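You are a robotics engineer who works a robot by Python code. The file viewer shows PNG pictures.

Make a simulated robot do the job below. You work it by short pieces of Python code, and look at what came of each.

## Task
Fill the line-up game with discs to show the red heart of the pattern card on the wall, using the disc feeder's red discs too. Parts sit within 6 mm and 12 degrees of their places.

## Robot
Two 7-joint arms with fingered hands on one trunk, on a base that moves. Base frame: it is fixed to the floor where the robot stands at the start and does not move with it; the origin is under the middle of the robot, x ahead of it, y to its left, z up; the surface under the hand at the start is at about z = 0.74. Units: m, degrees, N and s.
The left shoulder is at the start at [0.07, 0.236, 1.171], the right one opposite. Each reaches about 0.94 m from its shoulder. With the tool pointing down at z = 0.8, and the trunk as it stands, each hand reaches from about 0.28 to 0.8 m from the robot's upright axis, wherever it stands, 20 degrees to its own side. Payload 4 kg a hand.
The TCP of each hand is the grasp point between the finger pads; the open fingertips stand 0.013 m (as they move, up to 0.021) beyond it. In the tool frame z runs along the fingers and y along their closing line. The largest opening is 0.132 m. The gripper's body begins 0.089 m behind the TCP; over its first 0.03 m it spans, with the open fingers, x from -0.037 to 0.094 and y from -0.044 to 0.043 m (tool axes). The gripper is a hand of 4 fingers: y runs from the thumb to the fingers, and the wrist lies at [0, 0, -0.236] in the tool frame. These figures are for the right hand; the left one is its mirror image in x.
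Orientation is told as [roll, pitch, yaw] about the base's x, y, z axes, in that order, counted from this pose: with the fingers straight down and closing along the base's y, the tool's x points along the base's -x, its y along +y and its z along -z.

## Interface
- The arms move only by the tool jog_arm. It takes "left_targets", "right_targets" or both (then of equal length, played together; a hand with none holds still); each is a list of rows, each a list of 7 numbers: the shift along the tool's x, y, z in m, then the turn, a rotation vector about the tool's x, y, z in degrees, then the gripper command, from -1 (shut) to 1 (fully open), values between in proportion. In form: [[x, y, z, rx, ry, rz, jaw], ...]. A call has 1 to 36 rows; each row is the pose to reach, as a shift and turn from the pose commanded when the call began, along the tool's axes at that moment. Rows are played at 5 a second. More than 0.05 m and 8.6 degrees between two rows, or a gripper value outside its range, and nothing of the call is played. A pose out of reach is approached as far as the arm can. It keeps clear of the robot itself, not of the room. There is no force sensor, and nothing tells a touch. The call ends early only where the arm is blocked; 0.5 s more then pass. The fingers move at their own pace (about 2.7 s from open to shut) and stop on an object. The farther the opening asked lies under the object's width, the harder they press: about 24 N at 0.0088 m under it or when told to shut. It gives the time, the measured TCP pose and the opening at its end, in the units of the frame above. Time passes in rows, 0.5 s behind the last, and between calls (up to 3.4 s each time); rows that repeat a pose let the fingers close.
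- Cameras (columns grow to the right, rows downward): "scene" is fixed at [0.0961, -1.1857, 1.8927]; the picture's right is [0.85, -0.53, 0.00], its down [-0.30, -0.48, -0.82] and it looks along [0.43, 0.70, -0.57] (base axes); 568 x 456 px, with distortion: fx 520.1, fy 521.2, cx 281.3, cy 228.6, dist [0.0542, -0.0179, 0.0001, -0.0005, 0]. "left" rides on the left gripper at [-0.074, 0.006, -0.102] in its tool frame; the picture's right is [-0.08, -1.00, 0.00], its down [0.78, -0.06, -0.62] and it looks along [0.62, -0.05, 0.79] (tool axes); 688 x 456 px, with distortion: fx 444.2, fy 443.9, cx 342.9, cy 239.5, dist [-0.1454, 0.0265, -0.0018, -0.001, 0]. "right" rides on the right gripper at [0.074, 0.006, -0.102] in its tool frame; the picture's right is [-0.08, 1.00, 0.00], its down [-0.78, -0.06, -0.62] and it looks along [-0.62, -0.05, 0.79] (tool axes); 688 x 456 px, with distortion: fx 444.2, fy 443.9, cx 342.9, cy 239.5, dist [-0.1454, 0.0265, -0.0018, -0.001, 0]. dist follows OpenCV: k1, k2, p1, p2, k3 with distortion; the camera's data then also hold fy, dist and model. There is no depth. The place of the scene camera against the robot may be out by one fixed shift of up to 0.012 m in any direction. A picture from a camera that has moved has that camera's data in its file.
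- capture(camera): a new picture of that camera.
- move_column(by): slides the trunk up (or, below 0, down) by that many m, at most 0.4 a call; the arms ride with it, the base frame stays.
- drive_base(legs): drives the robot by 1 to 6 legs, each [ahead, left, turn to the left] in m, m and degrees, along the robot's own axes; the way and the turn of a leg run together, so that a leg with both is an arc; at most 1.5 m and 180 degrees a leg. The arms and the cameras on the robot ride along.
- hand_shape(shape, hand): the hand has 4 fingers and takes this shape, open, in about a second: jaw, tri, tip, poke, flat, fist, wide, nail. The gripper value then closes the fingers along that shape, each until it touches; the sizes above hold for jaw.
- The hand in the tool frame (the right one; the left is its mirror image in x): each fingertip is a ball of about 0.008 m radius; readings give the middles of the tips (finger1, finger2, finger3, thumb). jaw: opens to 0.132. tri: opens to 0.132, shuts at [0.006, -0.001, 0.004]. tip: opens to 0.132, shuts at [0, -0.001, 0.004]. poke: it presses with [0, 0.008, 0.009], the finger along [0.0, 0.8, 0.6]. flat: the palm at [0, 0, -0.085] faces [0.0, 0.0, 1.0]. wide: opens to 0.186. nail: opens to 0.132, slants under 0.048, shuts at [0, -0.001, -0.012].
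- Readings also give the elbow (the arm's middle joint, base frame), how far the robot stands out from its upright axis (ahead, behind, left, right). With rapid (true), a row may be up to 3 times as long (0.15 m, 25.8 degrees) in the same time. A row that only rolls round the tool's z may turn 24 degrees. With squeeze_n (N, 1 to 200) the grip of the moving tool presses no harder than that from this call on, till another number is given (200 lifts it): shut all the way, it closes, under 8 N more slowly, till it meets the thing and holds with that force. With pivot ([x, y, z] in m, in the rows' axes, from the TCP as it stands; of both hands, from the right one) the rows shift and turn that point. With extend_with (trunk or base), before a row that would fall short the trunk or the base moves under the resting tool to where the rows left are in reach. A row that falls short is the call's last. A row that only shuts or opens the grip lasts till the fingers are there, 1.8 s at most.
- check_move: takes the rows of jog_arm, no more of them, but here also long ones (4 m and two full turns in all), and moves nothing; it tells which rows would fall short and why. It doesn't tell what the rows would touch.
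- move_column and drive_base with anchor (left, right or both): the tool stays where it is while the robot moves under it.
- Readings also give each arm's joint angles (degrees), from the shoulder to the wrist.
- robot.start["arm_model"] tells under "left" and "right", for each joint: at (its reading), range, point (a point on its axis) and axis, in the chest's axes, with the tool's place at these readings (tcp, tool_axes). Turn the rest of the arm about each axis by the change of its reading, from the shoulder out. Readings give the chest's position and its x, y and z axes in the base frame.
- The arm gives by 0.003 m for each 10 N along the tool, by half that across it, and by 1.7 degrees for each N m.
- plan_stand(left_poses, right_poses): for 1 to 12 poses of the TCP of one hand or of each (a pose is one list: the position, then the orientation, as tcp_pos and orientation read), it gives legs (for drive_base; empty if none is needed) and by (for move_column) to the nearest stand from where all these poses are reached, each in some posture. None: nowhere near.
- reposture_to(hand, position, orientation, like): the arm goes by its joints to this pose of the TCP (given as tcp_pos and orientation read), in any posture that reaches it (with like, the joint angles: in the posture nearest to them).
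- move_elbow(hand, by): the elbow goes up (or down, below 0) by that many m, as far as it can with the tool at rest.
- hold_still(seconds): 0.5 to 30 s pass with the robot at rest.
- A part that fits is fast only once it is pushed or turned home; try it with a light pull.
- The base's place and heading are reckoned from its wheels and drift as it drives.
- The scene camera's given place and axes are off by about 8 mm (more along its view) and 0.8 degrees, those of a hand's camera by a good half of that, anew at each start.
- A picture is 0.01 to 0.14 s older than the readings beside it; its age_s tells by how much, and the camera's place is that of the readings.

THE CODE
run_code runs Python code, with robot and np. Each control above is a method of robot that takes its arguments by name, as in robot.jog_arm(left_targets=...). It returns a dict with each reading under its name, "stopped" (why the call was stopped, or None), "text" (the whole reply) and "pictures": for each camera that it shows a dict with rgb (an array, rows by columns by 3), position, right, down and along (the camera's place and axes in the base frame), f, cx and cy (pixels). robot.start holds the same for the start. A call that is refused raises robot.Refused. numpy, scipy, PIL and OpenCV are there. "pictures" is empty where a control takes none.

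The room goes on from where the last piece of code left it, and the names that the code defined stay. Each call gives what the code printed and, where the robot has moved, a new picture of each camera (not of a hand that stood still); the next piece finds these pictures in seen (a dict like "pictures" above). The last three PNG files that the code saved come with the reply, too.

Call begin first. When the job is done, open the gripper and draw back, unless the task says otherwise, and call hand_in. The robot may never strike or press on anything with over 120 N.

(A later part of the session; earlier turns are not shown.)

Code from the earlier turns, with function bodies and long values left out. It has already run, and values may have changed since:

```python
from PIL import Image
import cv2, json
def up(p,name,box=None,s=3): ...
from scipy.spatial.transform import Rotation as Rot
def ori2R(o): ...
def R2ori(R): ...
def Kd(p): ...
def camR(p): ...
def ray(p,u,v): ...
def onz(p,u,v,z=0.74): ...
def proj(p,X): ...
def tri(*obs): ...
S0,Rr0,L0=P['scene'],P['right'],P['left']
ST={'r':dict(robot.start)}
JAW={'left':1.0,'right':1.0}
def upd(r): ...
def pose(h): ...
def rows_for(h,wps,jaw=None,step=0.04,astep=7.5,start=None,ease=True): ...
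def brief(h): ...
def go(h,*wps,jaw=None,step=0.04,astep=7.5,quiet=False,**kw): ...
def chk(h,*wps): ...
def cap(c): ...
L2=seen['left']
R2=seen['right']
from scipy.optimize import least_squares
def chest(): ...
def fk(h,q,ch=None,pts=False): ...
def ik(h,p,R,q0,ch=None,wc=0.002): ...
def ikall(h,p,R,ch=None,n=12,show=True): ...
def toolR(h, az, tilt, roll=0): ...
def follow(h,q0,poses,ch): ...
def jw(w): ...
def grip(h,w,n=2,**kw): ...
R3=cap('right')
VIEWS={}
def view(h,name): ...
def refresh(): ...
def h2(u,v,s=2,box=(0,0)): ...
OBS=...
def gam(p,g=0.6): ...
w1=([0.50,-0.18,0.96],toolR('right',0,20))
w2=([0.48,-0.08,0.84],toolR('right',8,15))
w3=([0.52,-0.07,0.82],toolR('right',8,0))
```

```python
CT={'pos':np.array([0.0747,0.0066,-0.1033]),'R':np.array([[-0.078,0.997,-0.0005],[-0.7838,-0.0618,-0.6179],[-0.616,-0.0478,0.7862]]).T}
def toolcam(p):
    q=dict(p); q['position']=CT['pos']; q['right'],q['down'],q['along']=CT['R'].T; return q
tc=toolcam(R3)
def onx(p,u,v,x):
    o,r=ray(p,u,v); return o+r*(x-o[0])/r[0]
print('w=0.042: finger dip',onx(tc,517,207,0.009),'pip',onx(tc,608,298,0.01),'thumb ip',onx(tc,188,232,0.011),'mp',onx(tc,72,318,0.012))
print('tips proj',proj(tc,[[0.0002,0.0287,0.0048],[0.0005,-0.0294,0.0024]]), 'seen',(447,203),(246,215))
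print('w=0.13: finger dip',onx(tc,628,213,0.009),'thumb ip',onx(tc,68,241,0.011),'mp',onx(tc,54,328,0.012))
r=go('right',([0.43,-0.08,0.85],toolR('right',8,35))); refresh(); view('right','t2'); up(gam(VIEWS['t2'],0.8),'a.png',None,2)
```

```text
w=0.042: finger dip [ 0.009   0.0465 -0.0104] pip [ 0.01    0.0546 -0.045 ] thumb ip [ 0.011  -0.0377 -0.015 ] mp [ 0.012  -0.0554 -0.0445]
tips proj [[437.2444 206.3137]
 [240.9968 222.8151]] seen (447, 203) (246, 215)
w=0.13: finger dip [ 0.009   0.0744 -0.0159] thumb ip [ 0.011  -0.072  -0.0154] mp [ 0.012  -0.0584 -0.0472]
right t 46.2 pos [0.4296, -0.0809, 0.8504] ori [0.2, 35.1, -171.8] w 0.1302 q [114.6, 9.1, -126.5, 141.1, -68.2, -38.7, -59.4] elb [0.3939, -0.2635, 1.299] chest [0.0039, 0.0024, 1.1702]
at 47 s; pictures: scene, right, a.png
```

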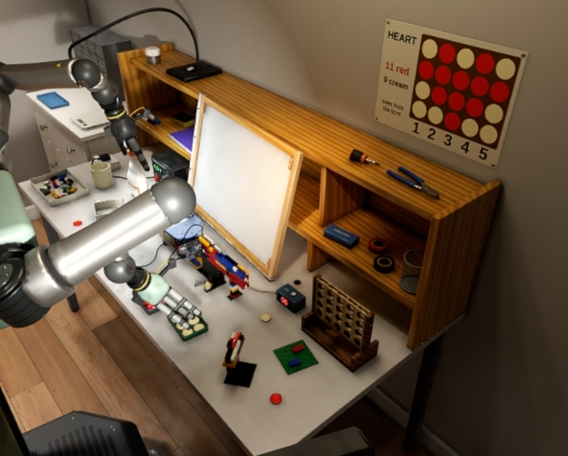

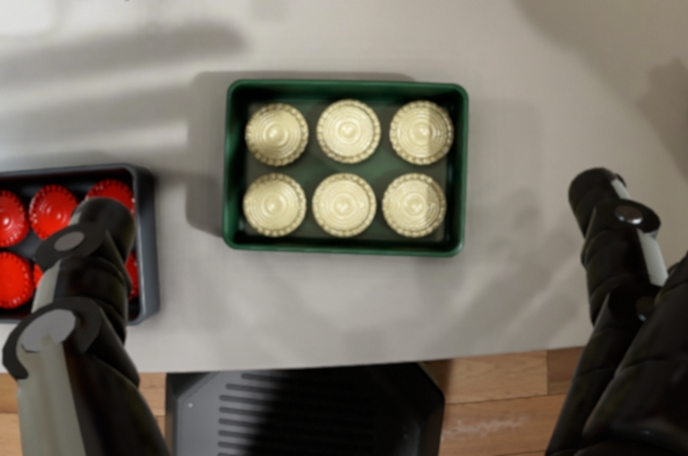

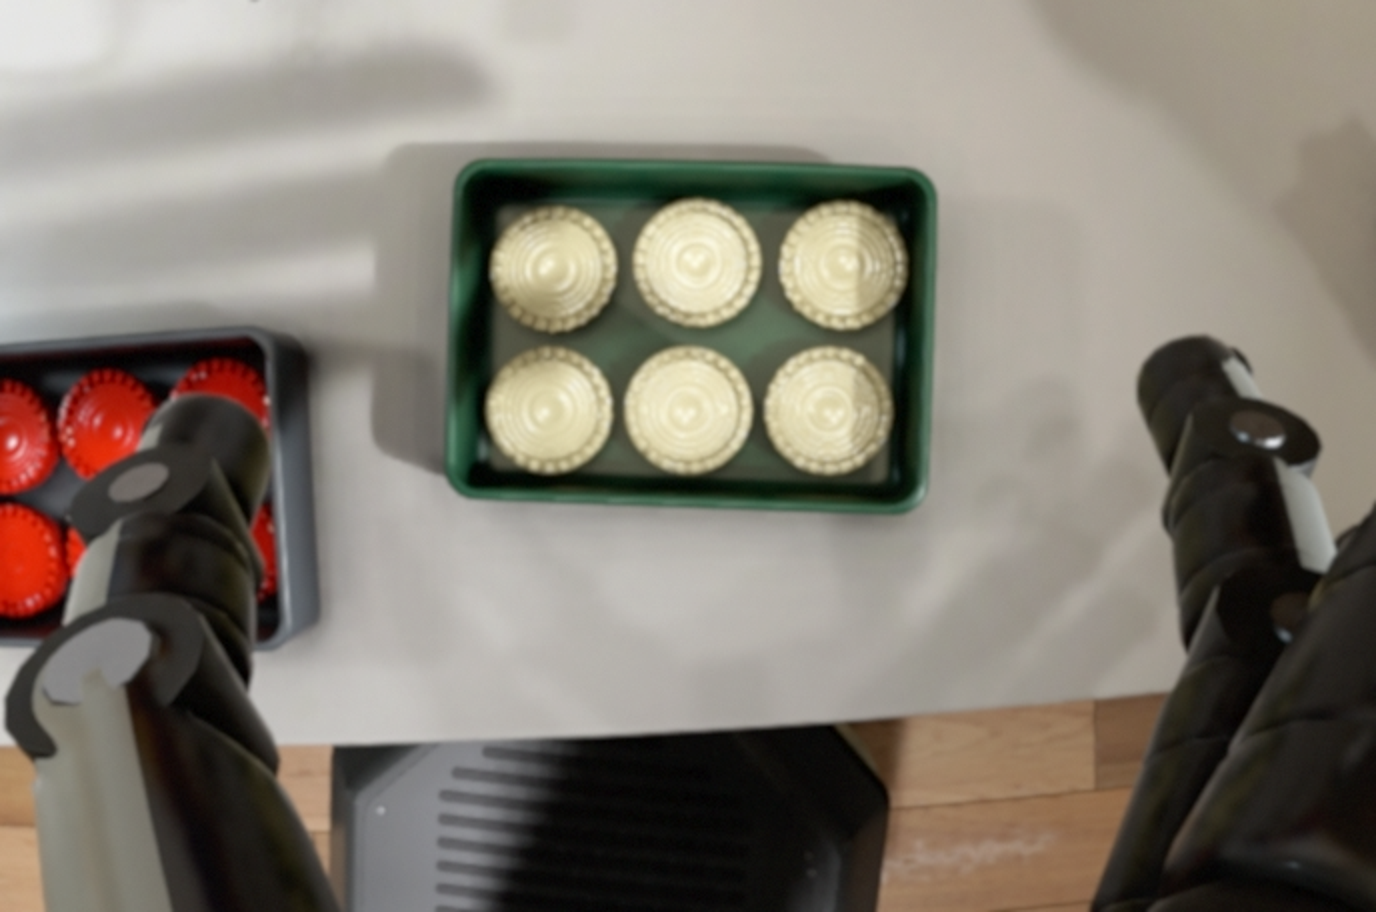

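```python
OBS.update({'c1':{'t1':(523,345),'t2':(553,270)},'c2':{'t1':(676,340),'t2':(697,263)},'c3':{'t1':(830,340),'t2':(843,265)},
'c4':{'t1':(530,486),'t2':(548,411)},'c5':{'t1':(669,487),'t2':(688,411)},'c6':{'t1':(810,486),'t2':(829,411)},
'k1':{'t1':(417,268),'t2':(464,170)},'k2':{'t1':(925,270),'t2':(927,178)},'k3':{'t1':(895,586),'t2':(918,503)},'k4':{'t1':(443,576),'t2':(456,489)},
'redR':{'f2':(976,168),'f3':(978,165)},
'crm':{'f1':(125,134),'f2':(186,307),'f3':(242,239),'g3':(442,809)},
'gp3':{'f2':(515,217),'f3':(559,181)},'gp4':{'f2':(750,87),'f3':(778,85)},
'bp1':{'f1':(603,143),'f2':(659,335)},'bp2':{'f1':(816,177),'f2':(877,373)},
'ws1':{'f1':(699,437),'f2':(764,513)},'ws8':{'f1':(897,460),'f2':(1013,553),'f3':(1006,389)},
'zero':{'g3':(439,544)},
})
OBS['gp1']['g5']=(566,754);OBS['gp2']['g5']=(791,799);OBS['gear']['g5']=(136,421)
for i,uv in enumerate([(307,278),(560,262),(821,248),(1082,231)]):
    u,v=h2(*uv,3,(130,190)); OBS['d%d'%(i+1)]['g5']=(u*2+0.5,v*2+0.5)
del OBS['zero']
X0={}
for k,o in OBS.items():
    X0[k],e=tri(*[(VIEWS[n],*h2(*uv)) for n,uv in o.items()]); print(k,X0[k],e)
def corr(p,dx):
    q=dict(p); Rc=camR(p); q['position']=np.array(p['position'])+Rc@dx[:3]; Rn=Rc@Rot.from_rotvec(dx[3:6]).as_matrix(); q['right'],q['down'],q['along']=Rn.T; return q
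keys=list(OBS)
def res(x):
    dx=x[:6]; out=[dx[:3]/0.003*0.7,dx[3:]/np.radians(0.4)*0.7]
    for i,k in enumerate(keys):
        X=x[6+3*i:9+3*i]
        for n,uv in OBS[k].items(): out.append(proj(corr(VIEWS[n],dx),X)[0]-h2(*uv))
    return np.concatenate(out)
s=least_squares(res,np.r_[np.zeros(6),np.concatenate([X0[k] for k in keys])],loss='soft_l1',x_scale=0.001)
print('dx',s.x[:3],np.degrees(s.x[3:6]),'rms',np.sqrt(np.mean(s.fun**2)),np.sqrt(np.mean(res(np.r_[np.zeros(6),np.concatenate([X0[k] for k in keys])])**2)))
cov=np.linalg.inv(s.jac.T@s.jac)*0.5; print('sd',np.sqrt(np.diag(cov))[:3],np.degrees(np.sqrt(np.diag(cov))[3:6]))
for i,k in enumerate(keys): print(k,s.x[6+3*i:9+3*i])
print('tips',proj(corr(tc,s.x[:6]),[[0.0002,0.0287,0.0048],[0.0005,-0.0294,0.0024]]))
```

```text
d1 [ 0.7905 -0.3095  0.9257] [0.0006, 0.0004, 0.0008, 0.0002]
d2 [ 0.7962 -0.3463  0.9255] [0.0004, 0.0006, 0.0007, 0.0003, 0.0002]
d3 [ 0.8014 -0.3832  0.927 ] [0.0002, 0.0005, 0.0003, 0.0006]
d4 [ 0.8068 -0.4197  0.9265] [0.0005, 0.0007, 0.0008, 0.0003, 0.0004]
gp1 [ 0.7152 -0.3038  0.7433] [0.0008, 0.0009, 0.0009, 0.0006, 0.0007]
gp2 [ 0.7056 -0.3989  0.7438] [0.0007, 0.0006, 0.0008, 0.0002, 0.0003]
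gear [ 0.8404 -0.0814  0.7386] [0.0007, 0.0004, 0.0004]
postLf [ 0.7716 -0.2631  0.9272] [0.0005, 0.0003, 0.0007]
postLb [ 0.7947 -0.2594  0.9272] [0.0007, 0.0005, 0.0007]
tab [ 0.762  -0.3697  0.8041] [0.0007, 0.0001, 0.0009, 0.0004]
c1 [ 0.4709 -0.0382  0.7464] [0.0006, 0.0006]
c2 [ 0.4748 -0.0754  0.7476] [0.0007, 0.0007]
c3 [ 0.4772 -0.1126  0.7466] [0.001, 0.001]
c4 [ 0.4342 -0.0399  0.7477] [0.0005, 0.0005]
c5 [ 0.4368 -0.0759  0.7484] [0.0008, 0.0008]
c6 [ 0.4395 -0.1118  0.7482] [0.0009, 0.0009]
k1 [ 0.4915 -0.0178  0.7633] [0.0004, 0.0004]
k2 [ 0.4977 -0.13    0.7593] [0.0011, 0.0011]
k3 [ 0.4185 -0.1345  0.7601] [0.0005, 0.0005]
k4 [ 0.4131 -0.02    0.7603] [0.001, 0.001]
redR [ 0.5439 -0.4391  0.746 ] [0.0002, 0.0002]
crm [ 0.6672 -0.1734  0.7448] [0.0022, 0.0006, 0.0008, 0.0021]
gp3 [ 0.6206 -0.296   0.7423] [0.0003, 0.0003]
gp4 [ 0.6105 -0.3891  0.7449] [0.0, 0.0]
bp1 [ 0.5565 -0.3157  0.74  ] [0.0014, 0.0014]
bp2 [ 0.5017 -0.3733  0.74  ] [0.0017, 0.0017]
ws1 [ 0.5041 -0.3197  0.8682] [0.0016, 0.0016]
ws8 [ 0.4656 -0.3608  0.8672] [0.0017, 0.0011, 0.0006]
dx [ 0.0022 -0.0025 -0.0017] [-0.3702  0.2413 -0.499 ] rms 0.8682742758428142 1.0056642779634657
sd [0.002  0.0016 0.0008] [0.2776 0.1406 0.0914]
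d1 [ 0.7916 -0.3124  0.9263]
d2 [ 0.7975 -0.3492  0.9265]
d3 [ 0.8029 -0.3861  0.9277]
d4 [ 0.8086 -0.4228  0.928 ]
gp1 [ 0.7149 -0.3086  0.744 ]
gp2 [ 0.7059 -0.404   0.745 ]
gear [ 0.8382 -0.0866  0.7405]
postLf [ 0.7724 -0.2659  0.9274]
postLb [ 0.7957 -0.262   0.9272]
tab [ 0.7627 -0.3739  0.805 ]
c1 [ 0.4721 -0.0406  0.7464]
c2 [ 0.4764 -0.0779  0.7476]
c3 [ 0.4792 -0.1152  0.7466]
c4 [ 0.4352 -0.0428  0.7479]
c5 [ 0.4381 -0.0789  0.7486]
c6 [ 0.4412 -0.115   0.7483]
k1 [ 0.4926 -0.0199  0.7631]
k2 [ 0.5    -0.1322  0.7595]
k3 [ 0.4203 -0.138   0.7603]
k4 [ 0.4139 -0.023   0.7607]
redR [ 0.5438 -0.4421  0.7469]
crm [ 0.6653 -0.1756  0.7445]
gp3 [ 0.6193 -0.2982  0.7426]
gp4 [ 0.61   -0.3915  0.7453]
bp1 [ 0.5555 -0.3183  0.7405]
bp2 [ 0.5012 -0.3764  0.7406]
ws1 [ 0.5041 -0.3224  0.8687]
ws8 [ 0.4659 -0.3641  0.8681]
tips [[427.1767 212.9478]
 [233.2315 227.5247]]
at 47 s; pictures: none, as the robot has not moved
```

```python
r=go('right',([0.52,-0.16,0.90],toolR('right',8,15)))
ims=[]
for sh in ('tip','nail','jaw','tri'):
    r=upd(robot.hand_shape(shape=sh,hand='right'))
    grip('right',0.036,3); grip('right',0.036,2)
    p=view('right','sh_'+sh); ims.append(gam(p,0.55)[120:456,20:688])
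Image.fromarray(np.vstack([np.hstack(ims[:2]),np.hstack(ims[2:])])).save('a.png')
```

```text
right t 48.0 pos [0.5174, -0.1612, 0.8992] ori [-0.4, 15.0, -172.2] w 0.1302 q [122.5, 34.8, -125.6, 120.8, -58.6, 0.4, -106.0] elb [0.3355, -0.412, 1.318] chest [0.0044, 0.0003, 1.1722]
right width 0.0355 tips [[0.023, 0.1031, -0.0121], [0.0002, 0.025, 0.004], [-0.0229, 0.1029, -0.0122], [-0.0004, -0.0284, 0.0034]] None
right width 0.0358 tips [[0.023, 0.1031, -0.0121], [-0.0002, 0.0255, 0.0054], [-0.0229, 0.1029, -0.0122], [-0.0004, -0.0284, 0.0034]] None
right width 0.0364 tips [[0.0228, 0.101, -0.0108], [-0.0003, 0.0261, -0.0111], [-0.0233, 0.1007, -0.0109], [-0.0007, -0.0281, -0.0127]] None
right width 0.0367 tips [[0.0228, 0.101, -0.0108], [-0.0003, 0.0261, -0.0111], [-0.0233, 0.1007, -0.0109], [-0.0007, -0.0281, -0.0127]] None
right width 0.0365 tips [[0.0231, 0.0261, 0.0053], [-0.0001, 0.0263, 0.0055], [-0.0239, 0.0256, 0.0049], [-0.0005, -0.0277, 0.0038]] None
right width 0.0365 tips [[0.0231, 0.0261, 0.0053], [-0.0001, 0.0263, 0.0055], [-0.0239, 0.0256, 0.0049], [-0.0005, -0.0277, 0.0038]] None
right width 0.0357 tips [[0.0232, 0.0242, 0.005], [-0.0004, 0.026, 0.0052], [-0.0229, 0.1027, -0.0122], [0.0004, -0.0274, 0.0037]] None
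right width 0.0356 tips [[0.0232, 0.0242, 0.005], [-0.0004, 0.026, 0.0052], [-0.0229, 0.1027, -0.0122], [0.0004, -0.0274, 0.0037]] None
at 65 s; pictures: scene, right, a.png
```

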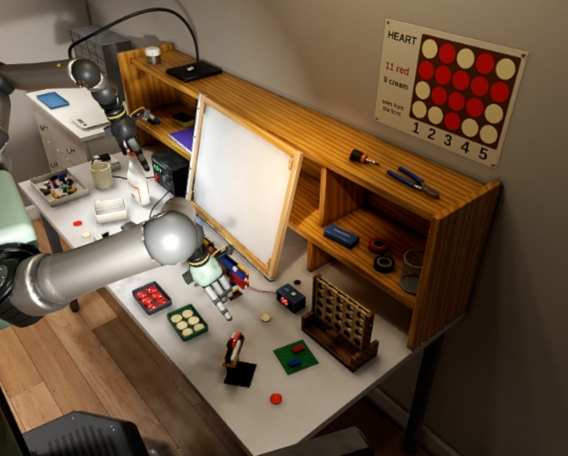

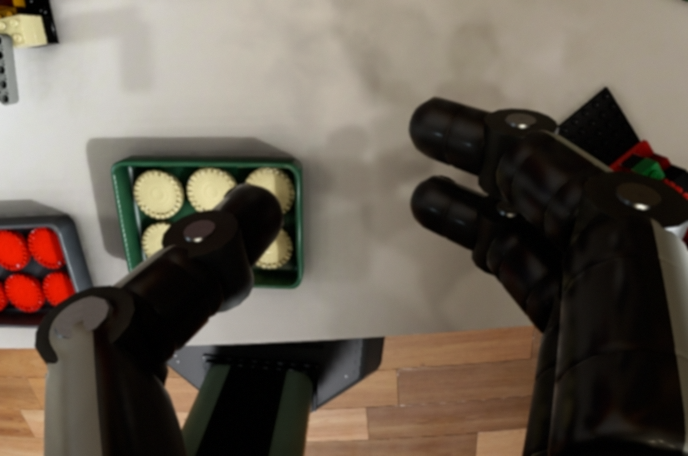

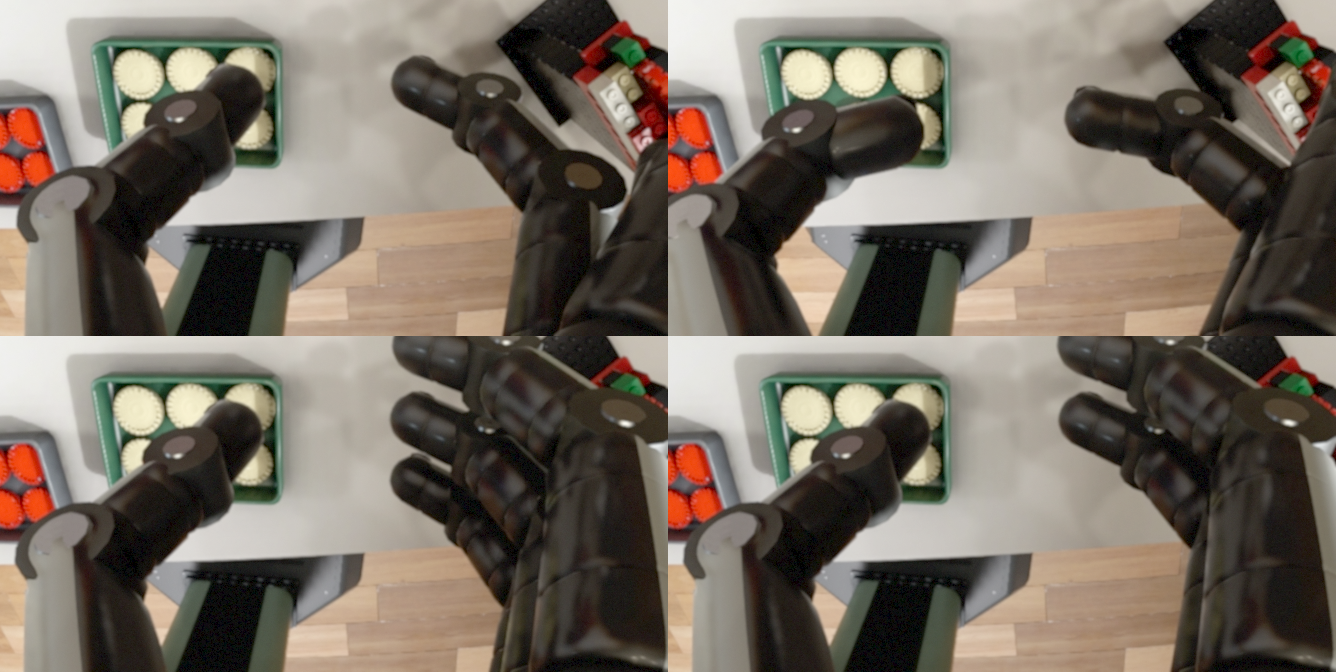

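```python
r=upd(robot.hand_shape(shape='tip',hand='right')); JAW['right']=1.0
def sphere_outline(p,c,r,n=90):
    o=np.array(p['position']); d=np.array(c)-o; D=np.linalg.norm(d); d/=D
    a=np.cross(d,p['down']);a/=np.linalg.norm(a); b=np.cross(d,a)
    t=np.linspace(0,2*np.pi,n,endpoint=False)
    cc=o+d*(D-r*r/D); rr=r*np.sqrt(1-r*r/D/D)
    return proj(p,cc+rr*(np.outer(np.cos(t),a)+np.outer(np.sin(t),b)))
def draw(p,curves,name,box=None,s=3,g=0.6,cols=None):
    box=box or (0,0,p['rgb'].shape[1],p['rgb'].shape[0])
    im=gam(p,g)[box[1]:box[3],box[0]:box[2]]; im=cv2.resize(im,None,fx=s,fy=s,interpolation=cv2.INTER_CUBIC)
    for i,c in enumerate(curves):
        col=(cols[i] if cols else (0,255,255))
        for u,v in np.atleast_2d(c): cv2.circle(im,(int(round((u-box[0]+0.5)*s-0.5)),int(round((v-box[1]+0.5)*s-0.5))),1,col,-1)
    if name: Image.fromarray(im).save(name)
    return im
ims=[]
for n in ('sh_tip','sh_nail','sh_tri'):
    p=VIEWS[n]; t=toolcam(p)
    ims.append(draw(p,[sphere_outline(t,c,0.008) for c in p['tips']],None,(150,80,560,280),3))
Image.fromarray(np.vstack(ims)).save('a.png')
```

```text
at 66 s; pictures: scene, right, a.png
```

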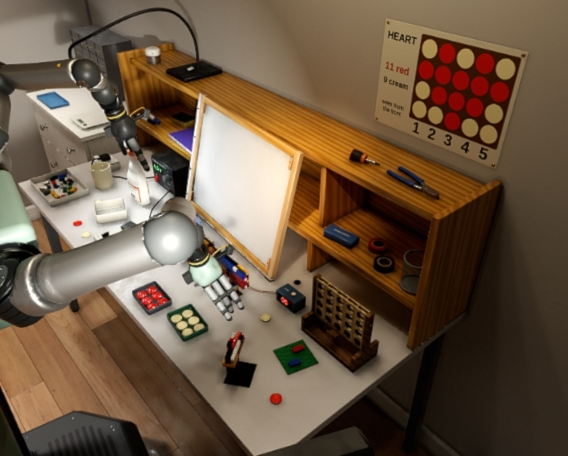

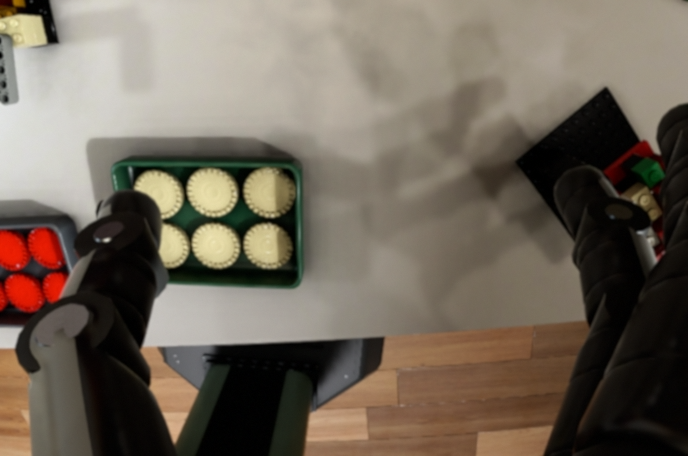

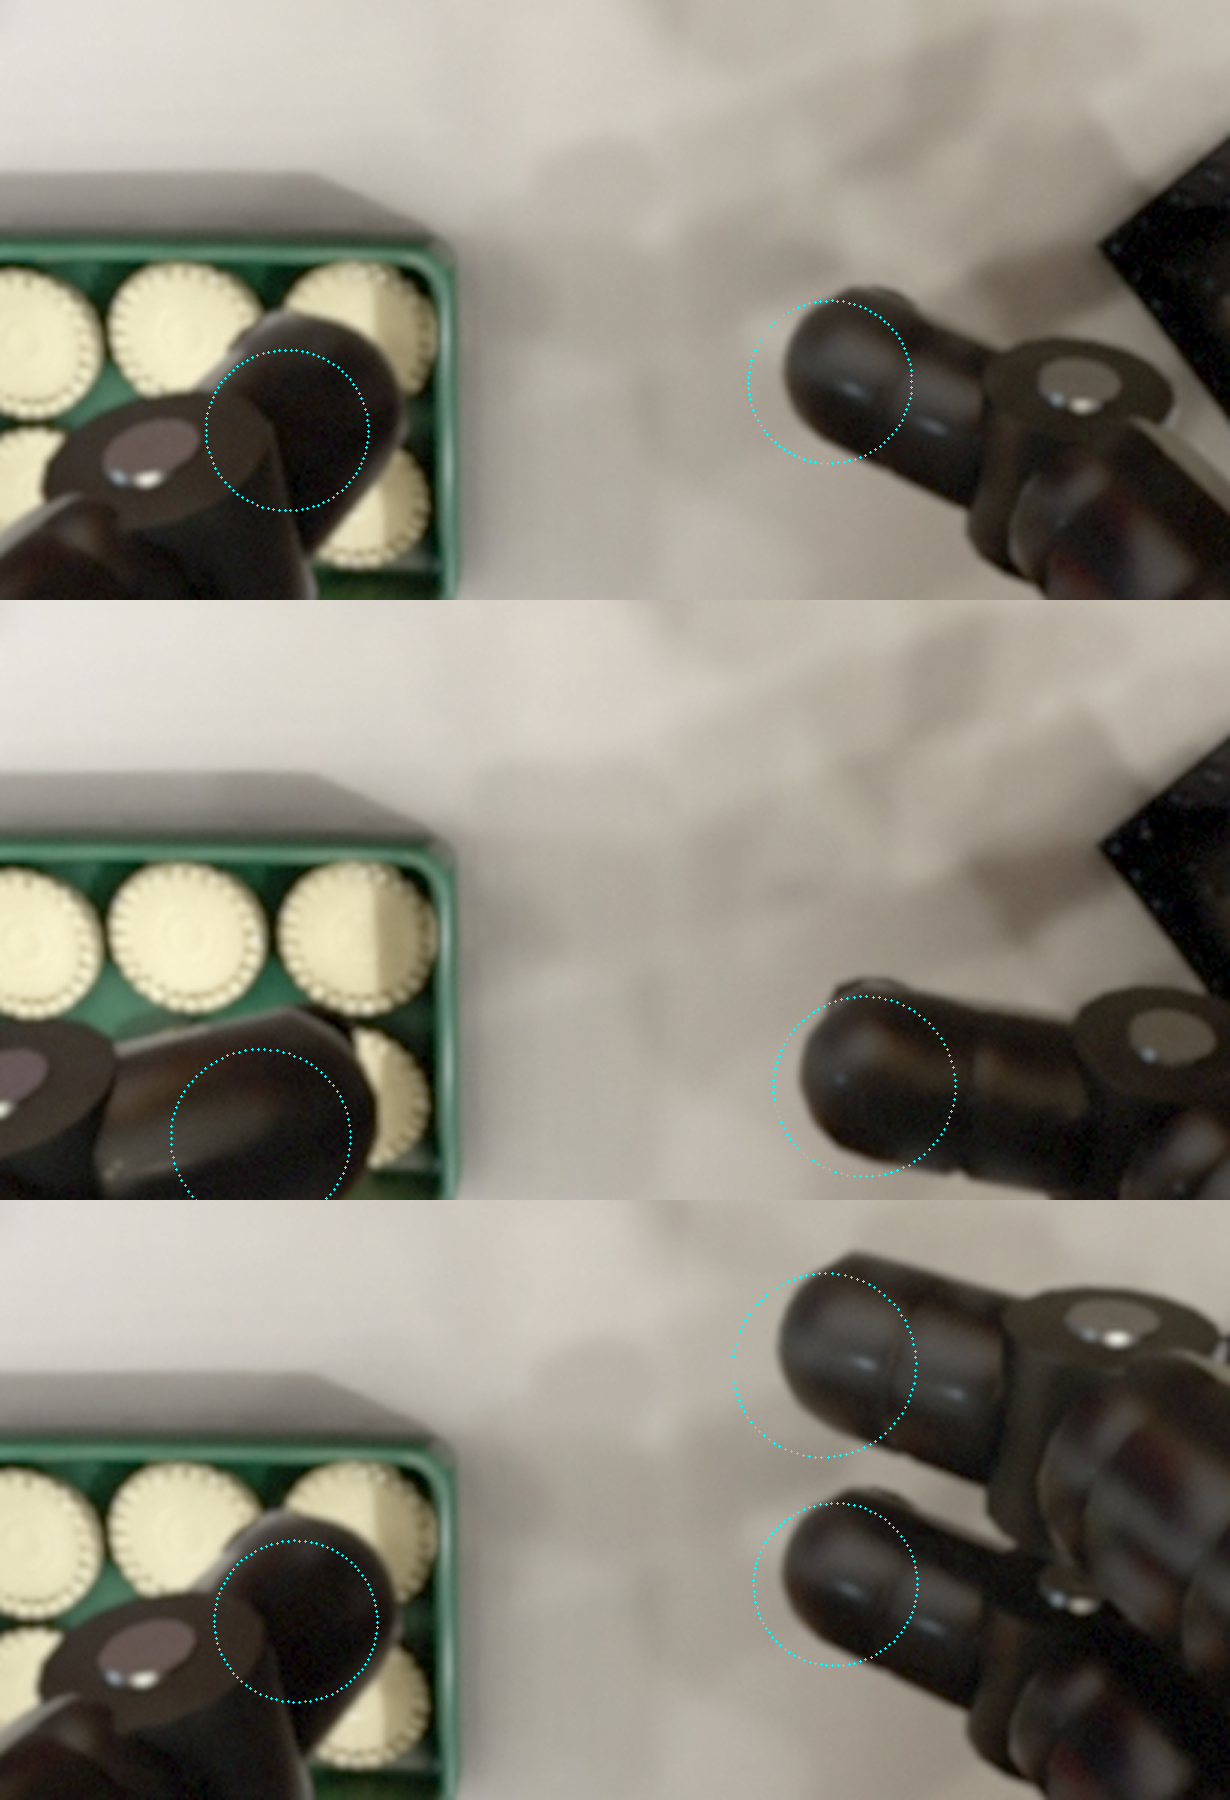

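```python
from scipy.ndimage import map_coordinates, gaussian_filter
DR,DT=0.016,0.007
def feat(p,col):
    a=p['rgb'].astype(float); R_,G_,B_=a[...,0],a[...,1],a[...,2]
    if col=='R': f=(R_-(G_+B_)/2)/255
    else: f=((R_+G_)/2-B_)/255*2 - 1.0*np.clip(G_-R_,0,None)/255*2
    return gaussian_filter(f,0.6)
def disc_sil(p,c,n,r=None,t=None,N=72):
    r=DR if r is None else r; t=DT if t is None else t
    n=np.array(n,float); n/=np.linalg.norm(n); o=np.array(p['position'])
    if n@(o-c)<0: n=-n
    a=np.array(p['right'])-n*(n@p['right']); a/=np.linalg.norm(a); b=np.cross(n,a)
    th=np.linspace(0,2*np.pi,N,endpoint=False); rad=np.outer(np.cos(th),a)+np.outer(np.sin(th),b)
    vis=np.einsum('ij,ij->i',rad,o-(c+r*rad))>0
    P=c+r*rad+np.outer(np.where(vis,-t/2,t/2),n)
    uv=proj(p,P); uv2=proj(p,P+0.0002*np.cross(n,rad)); tg=uv2-uv; nr=np.c_[tg[:,1],-tg[:,0]]; nr/=np.linalg.norm(nr,axis=1)[:,None]
    cen=proj(p,c)[0]; nr*=np.sign(np.einsum('ij,ij->i',nr,uv-cen))[:,None]
    return uv,nr,th
def edges(F,uv,nr,w):
    s=np.arange(-w,w+0.01,0.25); pts=uv[:,None,:]+s[None,:,None]*nr[:,None,:]
    pr=map_coordinates(F,[pts[...,1],pts[...,0]],order=1,mode='nearest')
    g=-(pr[:,8:]-pr[:,:-8]); ss=s[4:-4]; i=g.argmax(1); gm=g.max(1)
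    off=np.array([ (lambda m:(ss[m]*(gg[m]-0.6*gx)).sum()/max((gg[m]-0.6*gx).sum(),1e-9))((gg>0.6*gx)&(np.abs(ss-ss[k])<2.5)) for gg,gx,k in zip(g,gm,i)])
    return uv+off[:,None]*nr,gm
def fit_flat(p,col,xy,zc=0.7435,free_r=False,ws=(10,5,3.5),mask=None):
    F=feat(p,col); x=np.array([xy[0],xy[1],DR])
    for w in ws:
        uv,nr,th=disc_sil(p,np.array([x[0],x[1],zc]),[0,0,1],x[2]); E,gm=edges(F,uv,nr,w)
        ok=gm>0.3*np.percentile(gm,75)
        if mask is not None: ok&=mask(E)
        def f(y):
            u2,_,_=disc_sil(p,np.array([y[0],y[1],zc]),[0,0,1],y[2]); return np.r_[np.einsum('ij,ij->i',u2-E,nr)[ok],(y[2]-DR)*(100 if free_r else 1e5)]
        s=least_squares(f,x,loss='cauchy',f_scale=1.0,x_scale=0.001); x=s.x
    return x,float(np.median(np.abs(s.fun[:-1]))),int(ok.sum()),E[ok]
for n,p in (('r0',Rr0),('r2',R2)): VIEWS[n]=dict(p)
VIEWS['r3']=dict(R3)
for k,col,names in (('redR','R',['r0','r2','r3','f2','f3']),('crm','C',['r0','r2','g1','g3','f1','f2','f3'])):
    for n in names:
        p=VIEWS[n]; x,e,m,E=fit_flat(p,col,X0[k][:2],free_r=True,ws=(12,8,5,3.5)); print(k,n,x,round(e,2),m)
        u,v=proj(p,[x[0],x[1],0.7435])[0]; OBS[k][n]=(u*2+0.5,v*2+0.5)
```

```text
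redR r0 [ 0.5421 -0.4362  0.0138] 0.3 72
redR r2 [ 0.5451 -0.4363  0.0144] 0.31 72
redR r3 [ 0.5435 -0.4393  0.0154] 0.23 72
redR f2 [ 0.5441 -0.4397  0.0154] 0.13 72
redR f3 [ 0.5447 -0.4407  0.0149] 0.29 72
crm r0 [ 0.6671 -0.1695  0.0144] 0.4 72
crm r2 [ 0.6706 -0.1675  0.0139] 0.34 72
crm g1 [ 0.6685 -0.169   0.0144] 0.24 57
crm g3 [ 0.6659 -0.1704  0.0155] 0.25 72
crm f1 [ 0.6675 -0.1745  0.0146] 0.64 72
crm f2 [ 0.6689 -0.172   0.0146] 0.48 72
crm f3 [ 0.6695 -0.1718  0.0146] 0.52 72
at 66 s; pictures: none, as the robot has not moved
```

```python
TIPOBS=[('sh_tip',1,h2(856,372,3,(150,80))),('sh_tri',1,h2(856,1574-1200,3,(150,80))),('sh_nail',1,h2(882,1078-600,3,(150,80))),('sh_tri',0,h2(860,1350-1200,3,(150,80))),
        ('sh_tip',3,h2(311,407,3,(150,80))),('sh_tri',3,h2(308,1607-1200,3,(150,80))),('sh_nail',3,h2(277,1122-600,3,(150,80)))]
keys=list(OBS); vn=sorted({n for o in OBS.values() for n in o})
def res(x):
    dx=x[:6]; out=[dx[:3]/0.003,dx[3:]/np.radians(0.4)]
    pv=x[6+3*len(keys):].reshape(-1,6); out+= [(pv[:,:3]/0.0004).ravel(),(pv[:,3:]/np.radians(0.1)).ravel()]
    cams={n:corr(VIEWS[n],dx+pv[i]) for i,n in enumerate(vn)}
    for n in vn:
        ks=[(i,k) for i,k in enumerate(keys) if n in OBS[k]]
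        out.append(((proj(cams[n],[x[6+3*i:9+3*i] for i,k in ks])-[h2(*OBS[k][n]) for i,k in ks])/0.6).ravel())
    for n,i,uv in TIPOBS: out.append((proj(corr(toolcam(VIEWS[n]),dx),VIEWS[n]['tips'][i])[0]-uv)/2.5)
    return np.concatenate(out)
s=least_squares(res,np.r_[np.zeros(6),np.concatenate([X0[k] for k in keys]),np.zeros(6*len(vn))],loss='soft_l1',x_scale=0.001,max_nfev=25)
print('dx',s.x[:3],np.degrees(s.x[3:6]),'rms',np.sqrt(np.mean(s.fun**2)))
print('tip res',s.fun[-14:].reshape(-1,2)*2.5)
cov=np.linalg.inv(s.jac.T@s.jac); print('sd',np.sqrt(np.diag(cov))[:3],np.degrees(np.sqrt(np.diag(cov))[3:6]))
XB={k:s.x[6+3*i:9+3*i] for i,k in enumerate(keys)}
for k in keys: print(k,XB[k])
pv=s.x[6+3*len(keys):].reshape(-1,6); print(np.c_[pv[:,:3]*1000,np.degrees(pv[:,3:])].round(2))
DX={'right':s.x[:6].copy(),'left':np.zeros(6)}
```

```text
dx [-0.0021  0.0014  0.0013] [ 0.1067  0.0942 -0.2807] rms 0.5314967467885532
tip res [[-1.6165 -0.4467]
 [ 0.1524 -0.2652]
 [ 1.8828 -1.1636]
 [-3.655   0.3808]
 [-2.4407  3.2241]
 [ 1.5055  0.2203]
 [ 0.3983  0.5876]]
sd [0.0005 0.0004 0.0009] [0.1117 0.0897 0.1156]
d1 [ 0.7895 -0.3079  0.9246]
d2 [ 0.7953 -0.3445  0.9246]
d3 [ 0.8006 -0.3812  0.9256]
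d4 [ 0.8061 -0.4177  0.9258]
gp1 [ 0.7148 -0.303   0.7424]
gp2 [ 0.7055 -0.3978  0.7428]
gear [ 0.8381 -0.0836  0.7423]
postLf [ 0.7704 -0.2617  0.9262]
postLb [ 0.7934 -0.258   0.9262]
tab [ 0.7615 -0.3684  0.8036]
c1 [ 0.4693 -0.0363  0.7458]
c2 [ 0.4734 -0.0735  0.7471]
c3 [ 0.476  -0.1106  0.7461]
c4 [ 0.4326 -0.0383  0.7473]
c5 [ 0.4354 -0.0742  0.748 ]
c6 [ 0.4384 -0.11    0.7478]
k1 [ 0.4896 -0.0158  0.7625]
k2 [ 0.4965 -0.1278  0.7589]
k3 [ 0.4176 -0.1327  0.7597]
k4 [ 0.4115 -0.0186  0.76  ]
redR [ 0.5443 -0.4374  0.7461]
crm [ 0.6668 -0.1711  0.7457]
gp3 [ 0.62   -0.2941  0.7425]
gp4 [ 0.6104 -0.387   0.745 ]
bp1 [ 0.5569 -0.313   0.7417]
bp2 [ 0.5029 -0.3704  0.7419]
ws1 [ 0.5047 -0.3171  0.8688]
ws8 [ 0.4663 -0.3582  0.8675]
[[-1.72 -0.05  0.43 -0.03 -0.05 -0.03]
 [ 0.53  0.19 -0.36 -0.01  0.05  0.01]
 [ 0.21 -0.03 -0.05 -0.01  0.04  0.04]
 [ 0.05  0.3   0.01 -0.07  0.04 -0.01]
 [-0.36 -0.05  0.24 -0.03 -0.02 -0.01]
 [ 0.32 -0.06 -0.    0.1   0.04  0.06]
 [-0.16 -0.09  0.    0.02 -0.04 -0.02]
 [ 0.09 -0.22 -0.36  0.05 -0.01  0.03]
 [-0.02  0.09  0.   -0.05 -0.01 -0.03]
 [ 0.01 -0.1   0.05  0.07 -0.01 -0.01]
 [ 0.05 -0.05 -0.01  0.02  0.02 -0.01]
 [ 0.36  0.03 -0.15  0.01  0.08  0.01]
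 [-0.36  0.02  0.16 -0.03 -0.09 -0.02]]
at 66 s; pictures: none, as the robot has not moved
```

```python
def view(h,name=None):
    p=corr(dict(cap(h)),DX[h]); p['tcp'],p['R']=pose(h); p['tips']=np.array(ST['r'][h+'_fingertips']); p['h']=h; p['w']=ST['r'][h+'_width']
    if name: VIEWS[name]=p
    return p
D=np.array([XB['d%d'%i] for i in range(1,5)]); GC=D.mean(0); gu=D[3]-D[0]; gu[2]=0; gu/=np.linalg.norm(gu); gn=np.array([-gu[1],gu[0],0]); GAZ=np.degrees(np.arctan2(gn[1],gn[0]))
print(GC,gu,gn,GAZ)
def slot(k): return GC+gu*0.037*(k-3)
BETA=25
print(chk('right',([0.56,-0.25,0.97],toolR('right',8,5)),([0.58,-0.44,0.97],toolR('right',8,-10)),([0.545,-0.437,0.80],toolR('right',8,-BETA)),([0.545,-0.437,0.75],None)))
for k in (1,3,5):
    print(k,chk('right',([0.60,-0.3,1.0],toolR('right',8,20)),(slot(k)+[0,0,0.04],toolR('right',GAZ,90-BETA)),(slot(k)+[0,0,0.01],None)))
```

```text
[ 0.7979 -0.3628  0.9251] [ 0.1496 -0.9887  0.    ] [0.9887 0.1496 0.    ] 8.604329727208983
right hand would fall short: row 6, 7 (row 6: joint 3, 7 at its end (1 is at the shoulder); short by 0.064 m and 6.0 degrees; another posture of the arm reaches the last pose; with extend_with the robot looks for a place from which the rows are in reach)
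right fingertips at the last pose, as now bent (base frame): [[0.583, -0.529, 0.749], [0.554, -0.51, 0.747], [0.545, -0.541, 0.773], [0.534, -0.366, 0.748]]
1 every row is in reach
right fingertips at the last pose, as now bent (base frame): [[0.806, -0.384, 0.961], [0.805, -0.361, 0.934], [0.784, -0.394, 0.921], [0.782, -0.217, 0.934]]
3 every row is in reach
right fingertips at the last pose, as now bent (base frame): [[0.817, -0.457, 0.961], [0.816, -0.434, 0.935], [0.795, -0.467, 0.922], [0.793, -0.291, 0.935]]
5 every row is in reach
right fingertips at the last pose, as now bent (base frame): [[0.829, -0.53, 0.961], [0.827, -0.507, 0.935], [0.806, -0.541, 0.922], [0.805, -0.364, 0.935]]
at 66 s; pictures: scene
```

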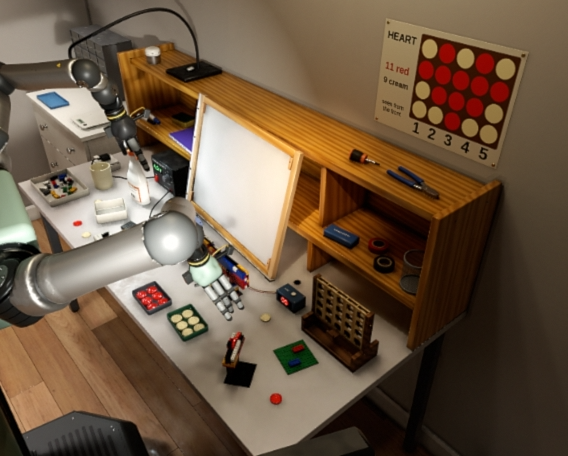

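```python
def perr(h,p,R):
    pm,Rm=pose(h); return np.array(p)-pm,Rot.from_matrix(R@Rm.T).as_rotvec(degrees=True)
def nudge(h,dp=(0,0,0),dr=(0,0,0),n=1,jaw=None,hold=0,**kw):
    pm,Rm=pose(h); j=JAW[h] if jaw is None else jaw
    rows=[[*map(float,Rm.T@np.array(dp,float)*(i/n)),*map(float,Rm.T@np.array(dr,float)*(i/n)),j] for i in range(1,n+1)]
    rows+= [rows[-1]]*hold
    r=upd(robot.jog_arm(**{h+'_targets':rows},**kw)); JAW[h]=j
    if r['stopped']: print('STOPPED',r['stopped'])
    return r
def fine(h,p,R,tol=0.0006,atol=0.3,n=4,verbose=False,gain=0.9):
    for i in range(n):
        e,ea=perr(h,p,R)
        if verbose: print('  fine',e*1000,ea)
        if np.linalg.norm(e)<tol and np.linalg.norm(ea)<atol: break
        assert np.linalg.norm(e)<0.02 and np.linalg.norm(ea)<6,(e,ea)
        nudge(h,e*gain,ea*gain,hold=1)
    e,ea=perr(h,p,R)
    if verbose: print('  end',e*1000,ea)
    return e,ea
Rp=toolR('right',-38,-BETA)
wps=[([0.58,-0.25,0.97],toolR('right',0,5)),([0.58,-0.46,0.97],toolR('right',-38,-10)),([0.548,-0.44,0.79],Rp)]
t=chk('right',*wps,([0.545,-0.437,0.75],None)); print(t)
if t.startswith('every'):
    go('right',*wps,jaw=jw(0.046),step=0.03)
    fine('right',[0.5443,-0.4374,0.785],Rp,verbose=True)
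    p=view('right','h1'); x,e,m,E=fit_flat(p,'R',XB['redR'][:2],free_r=True); print(x,e,m)
    draw(p,[disc_sil(p,np.array([x[0],x[1],0.7435]),[0,0,1],x[2])[0],E],'a.png',(200,20,500,260),4,cols=[(0,255,255),(255,255,0)]);
```

```text
right hand would fall short: row 6 (row 6: joint 3, 5 at its end (1 is at the shoulder); short by 0.011 m and 1.0 degrees; another posture of the arm reaches the last pose; with extend_with the robot looks for a place from which the rows are in reach)
right fingertips at the last pose, as now bent (base frame): [[0.506, -0.527, 0.75], [0.5, -0.493, 0.747], [0.471, -0.509, 0.773], [0.589, -0.379, 0.748]]
at 66 s; pictures: scene
```

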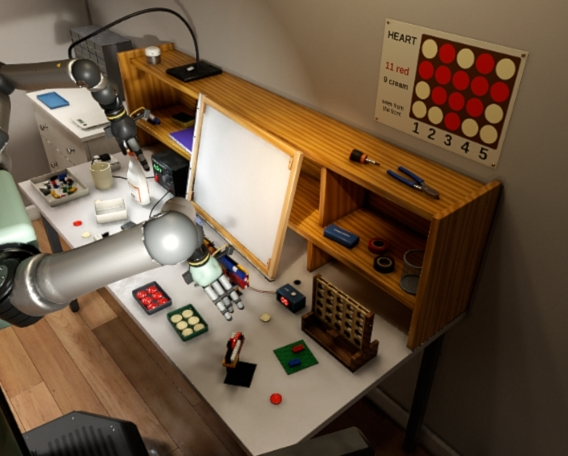

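```python
def scan(h,p,azs,betas,dzs=(0,),q0=None):
    c,C=chest(); q0=q0 or ([100,30,-130,80,-70,20,-120])
    for dz in dzs:
        for b in betas:
            out=[]
            for az in azs:
                q,ep,ea,mg=ik(h,np.array(p),toolR(h,az,-b),q0,(c+[0,0,dz],C),wc=0.004)
                out.append('%d:%s'%(az,('%d'%mg if ep<0.002 and ea<0.5 else 'x')))
            print('dz',dz,'beta',b,' '.join(out))
scan('right',[0.545,-0.437,0.75],range(-90,30,15),(25,20,15),(0,0.08,-0.08))
print('cream'); scan('right',[0.667,-0.171,0.75],range(-90,60,15),(25,20),(0,))
print('mid'); scan('right',[0.52,-0.18,0.75],range(-90,60,15),(25,20),(0,))
```

```text
dz 0 beta 25 -90:21 -75:19 -60:11 -45:0 -30:x -15:x 0:x 15:x
dz 0 beta 20 -90:20 -75:18 -60:17 -45:11 -30:5 -15:0 0:0 15:0
dz 0 beta 15 -90:19 -75:17 -60:16 -45:15 -30:14 -15:10 0:7 15:4
dz 0.08 beta 25 -90:26 -75:25 -60:10 -45:0 -30:x -15:x 0:x 15:x
dz 0.08 beta 20 -90:25 -75:23 -60:22 -45:11 -30:3 -15:0 0:0 15:0
dz 0.08 beta 15 -90:24 -75:22 -60:21 -45:20 -30:17 -15:13 0:9 15:3
dz -0.08 beta 25 -90:16 -75:14 -60:6 -45:0 -30:x -15:x 0:x 15:x
dz -0.08 beta 20 -90:15 -75:13 -60:12 -45:5 -30:0 -15:0 0:0 15:0
dz -0.08 beta 15 -90:14 -75:13 -60:12 -45:12 -30:8 -15:4 0:2 15:0
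cream
dz 0 beta 25 -90:26 -75:24 -60:3 -45:x -30:x -15:x 0:x 15:x 30:x 45:x
dz 0 beta 20 -90:25 -75:24 -60:9 -45:x -30:x -15:x 0:x 15:x 30:x 45:x
mid
dz 0 beta 25 -90:27 -75:25 -60:23 -45:22 -30:20 -15:15 0:9 15:6 30:3 45:3
dz 0 beta 20 -90:25 -75:24 -60:23 -45:21 -30:20 -15:19 0:15 15:12 30:9 45:8
at 66 s; pictures: none, as the robot has not moved
```

```python
Rp=toolR('right',-75,-BETA)
wps=[([0.58,-0.28,0.97],toolR('right',-20,5)),([0.56,-0.46,0.97],toolR('right',-75,-10)),([0.5443,-0.4374,0.79],Rp)]
t=chk('right',*wps,([0.545,-0.437,0.75],None)); print(t)
if t.startswith('every'):
    go('right',*wps,jaw=jw(0.046),step=0.03)
    fine('right',[0.5443,-0.4374,0.785],Rp,verbose=True)
    p=view('right','h1'); x,e,m,E=fit_flat(p,'R',XB['redR'][:2],free_r=True); print(x,e,m)
    draw(p,[disc_sil(p,np.array([x[0],x[1],0.7435]),[0,0,1],x[2])[0],E],'a.png',(200,20,500,260),4,cols=[(0,255,255),(255,255,0)]);
```

```text
every row is in reach
right fingertips at the last pose, as now bent (base frame): [[0.46, -0.485, 0.749], [0.475, -0.454, 0.747], [0.443, -0.448, 0.773], [0.616, -0.417, 0.748]]
!! None err [ 0.0044 -0.0011  0.0029] 0.4639120908143107
4.7, 105.1]
right_width: 0.0464
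right_shape: tip
right_fingertips: [[0.023, 0.1013, -0.0104], [-0.0002, 0.0308, 0.0044], [-0.0235, 0.1023, -0.013], [-0.0006, -0.0341, 0.0028]]
right_joint angles: [99.1, 51.2, -129.2, 61.2, -65.5, 44.6, -93.4]
right_elbow: [0.308, -0.489, 1.1892]
right joints allow a turn about the tool's z of: [270.0, -90.0]
trunk travel left (down, up): [-0.65, 0.29]
robot x, y, heading: [-0.0003, 0.0042, -0.1]
stands out: [0.624, 0.288, 0.589, 0.591]
chest position: [0.0038, -0.0001, 1.1693]
chest axes: [[1.0, -0.0001, -0.0035], [0.0001, 1.0, 0.0006], [0.0035, -0.0006, 1.0]]
right t 70.7 pos [0.5487, -0.4385, 0.7929] ori [0.3, -24.7, 105.1] w 0.0464 q [99.1, 51.2, -129.2, 61.2, -65.5, 44.6, -93.4] elb [0.308, -0.489, 1.1892] chest [0.0038, -0.0001, 1.1693]
  fine [-4.4  1.1 -7.9] [ 0.3604 -0.185  -0.2261]
  fine [ 1.  -0.6  0.8] [0.  0.  0.3]
  fine [-0.5 -0.4 -0.2] [-0.073  -0.1135 -0.1423]
  fine [ 1.9 -0.2 -0.6] [ 0.0235 -0.0875 -0.1423]
  end [-0.3 -0.8 -0.2] [0.1466 0.2267 0.2842]
[ 0.544  -0.4375  0.0152] 1.40406839658705 64
at 74 s; pictures: scene, right, a.png
```

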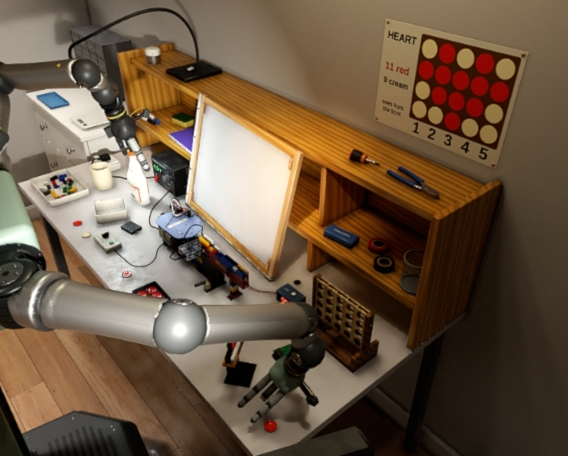

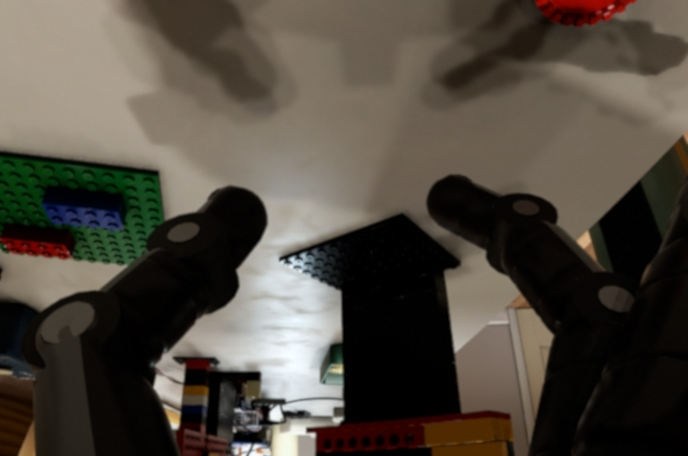

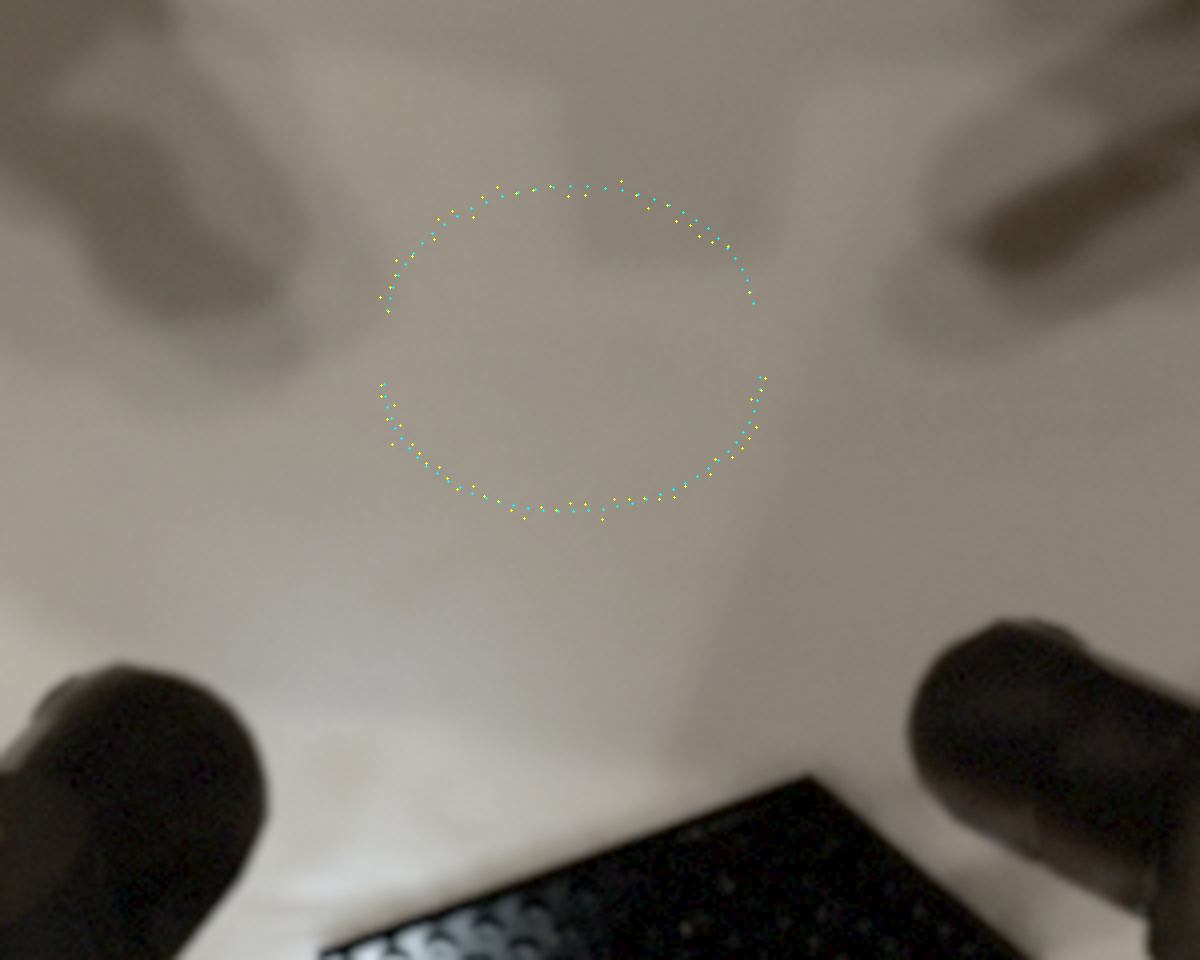

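```python
Sx=seen['scene']; print(onz(Sx,270,426,0.745),onz(S0,276,398.5,0.745), onz(p,585,-5,0.745))
up(Sx,'a.png',(180,280,400,456),5)
r=go('right',([0.55,-0.45,0.86],Rp),([0.55,-0.45,0.97],toolR('right',-60,15)),step=0.03)
print(r['text'])
p=view('right','h2'); up(gam(p,0.8),'b.png',None,2)
```

```text
[ 0.494  -0.4905  0.745 ] [ 0.549  -0.4289  0.745 ] [ 0.4906 -0.4933  0.745 ]
right t 76.1 pos [0.5501, -0.4507, 0.9707] ori [0.0, 14.8, 120.0] w 0.0464 q [132.7, 53.4, -133.1, 97.7, -81.8, 8.1, -83.5] elb [0.2481, -0.5026, 1.307] chest [0.0027, -0.0002, 1.1683]
time_s: 76.1
left_tcp_pos: [0.4999, 0.3387, 1.1034]
left_orientation: [-0.1, -15.0, -0.2]
left_width: 0.1318
left_shape: jaw
left_fingertips: [[-0.0226, 0.0731, 0.0048], [0.0, 0.0744, 0.0045], [0.0225, 0.0744, 0.0051], [-0.0004, -0.0759, 0.0044]]
left_joint angles: [153.9, 55.1, -128.9, 113.2, -82.8, 25.1, -129.7]
left_elbow: [0.1856, 0.5034, 1.3567]
right_tcp_pos: [0.5501, -0.4507, 0.9707]
right_orientation: [0.0, 14.8, 120.0]
right_width: 0.0464
right_shape: tip
right_fingertips: [[0.023, 0.1013, -0.0104], [-0.0002, 0.0308, 0.0044], [-0.0235, 0.1023, -0.013], [-0.0006, -0.0341, 0.0028]]
right_joint angles: [132.7, 53.4, -133.1, 97.7, -81.8, 8.1, -83.5]
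right_elbow: [0.2481, -0.5026, 1.307]
right joints allow a turn about the tool's z of: [250.0, -90.0]
trunk travel left (down, up): [-0.65, 0.29]
robot x, y, heading: [-0.0004, 0.0042, -0.1]
stands out: [0.612, 0.288, 0.589, 0.584]
chest position: [0.0027, -0.0002, 1.1683]
chest axes: [[1.0, 0.0, -0.0031], [0.0, 1.0, 0.0002], [0.0031, -0.0002, 1.0]]
at 76 s; pictures: scene, right, a.png, b.png
```

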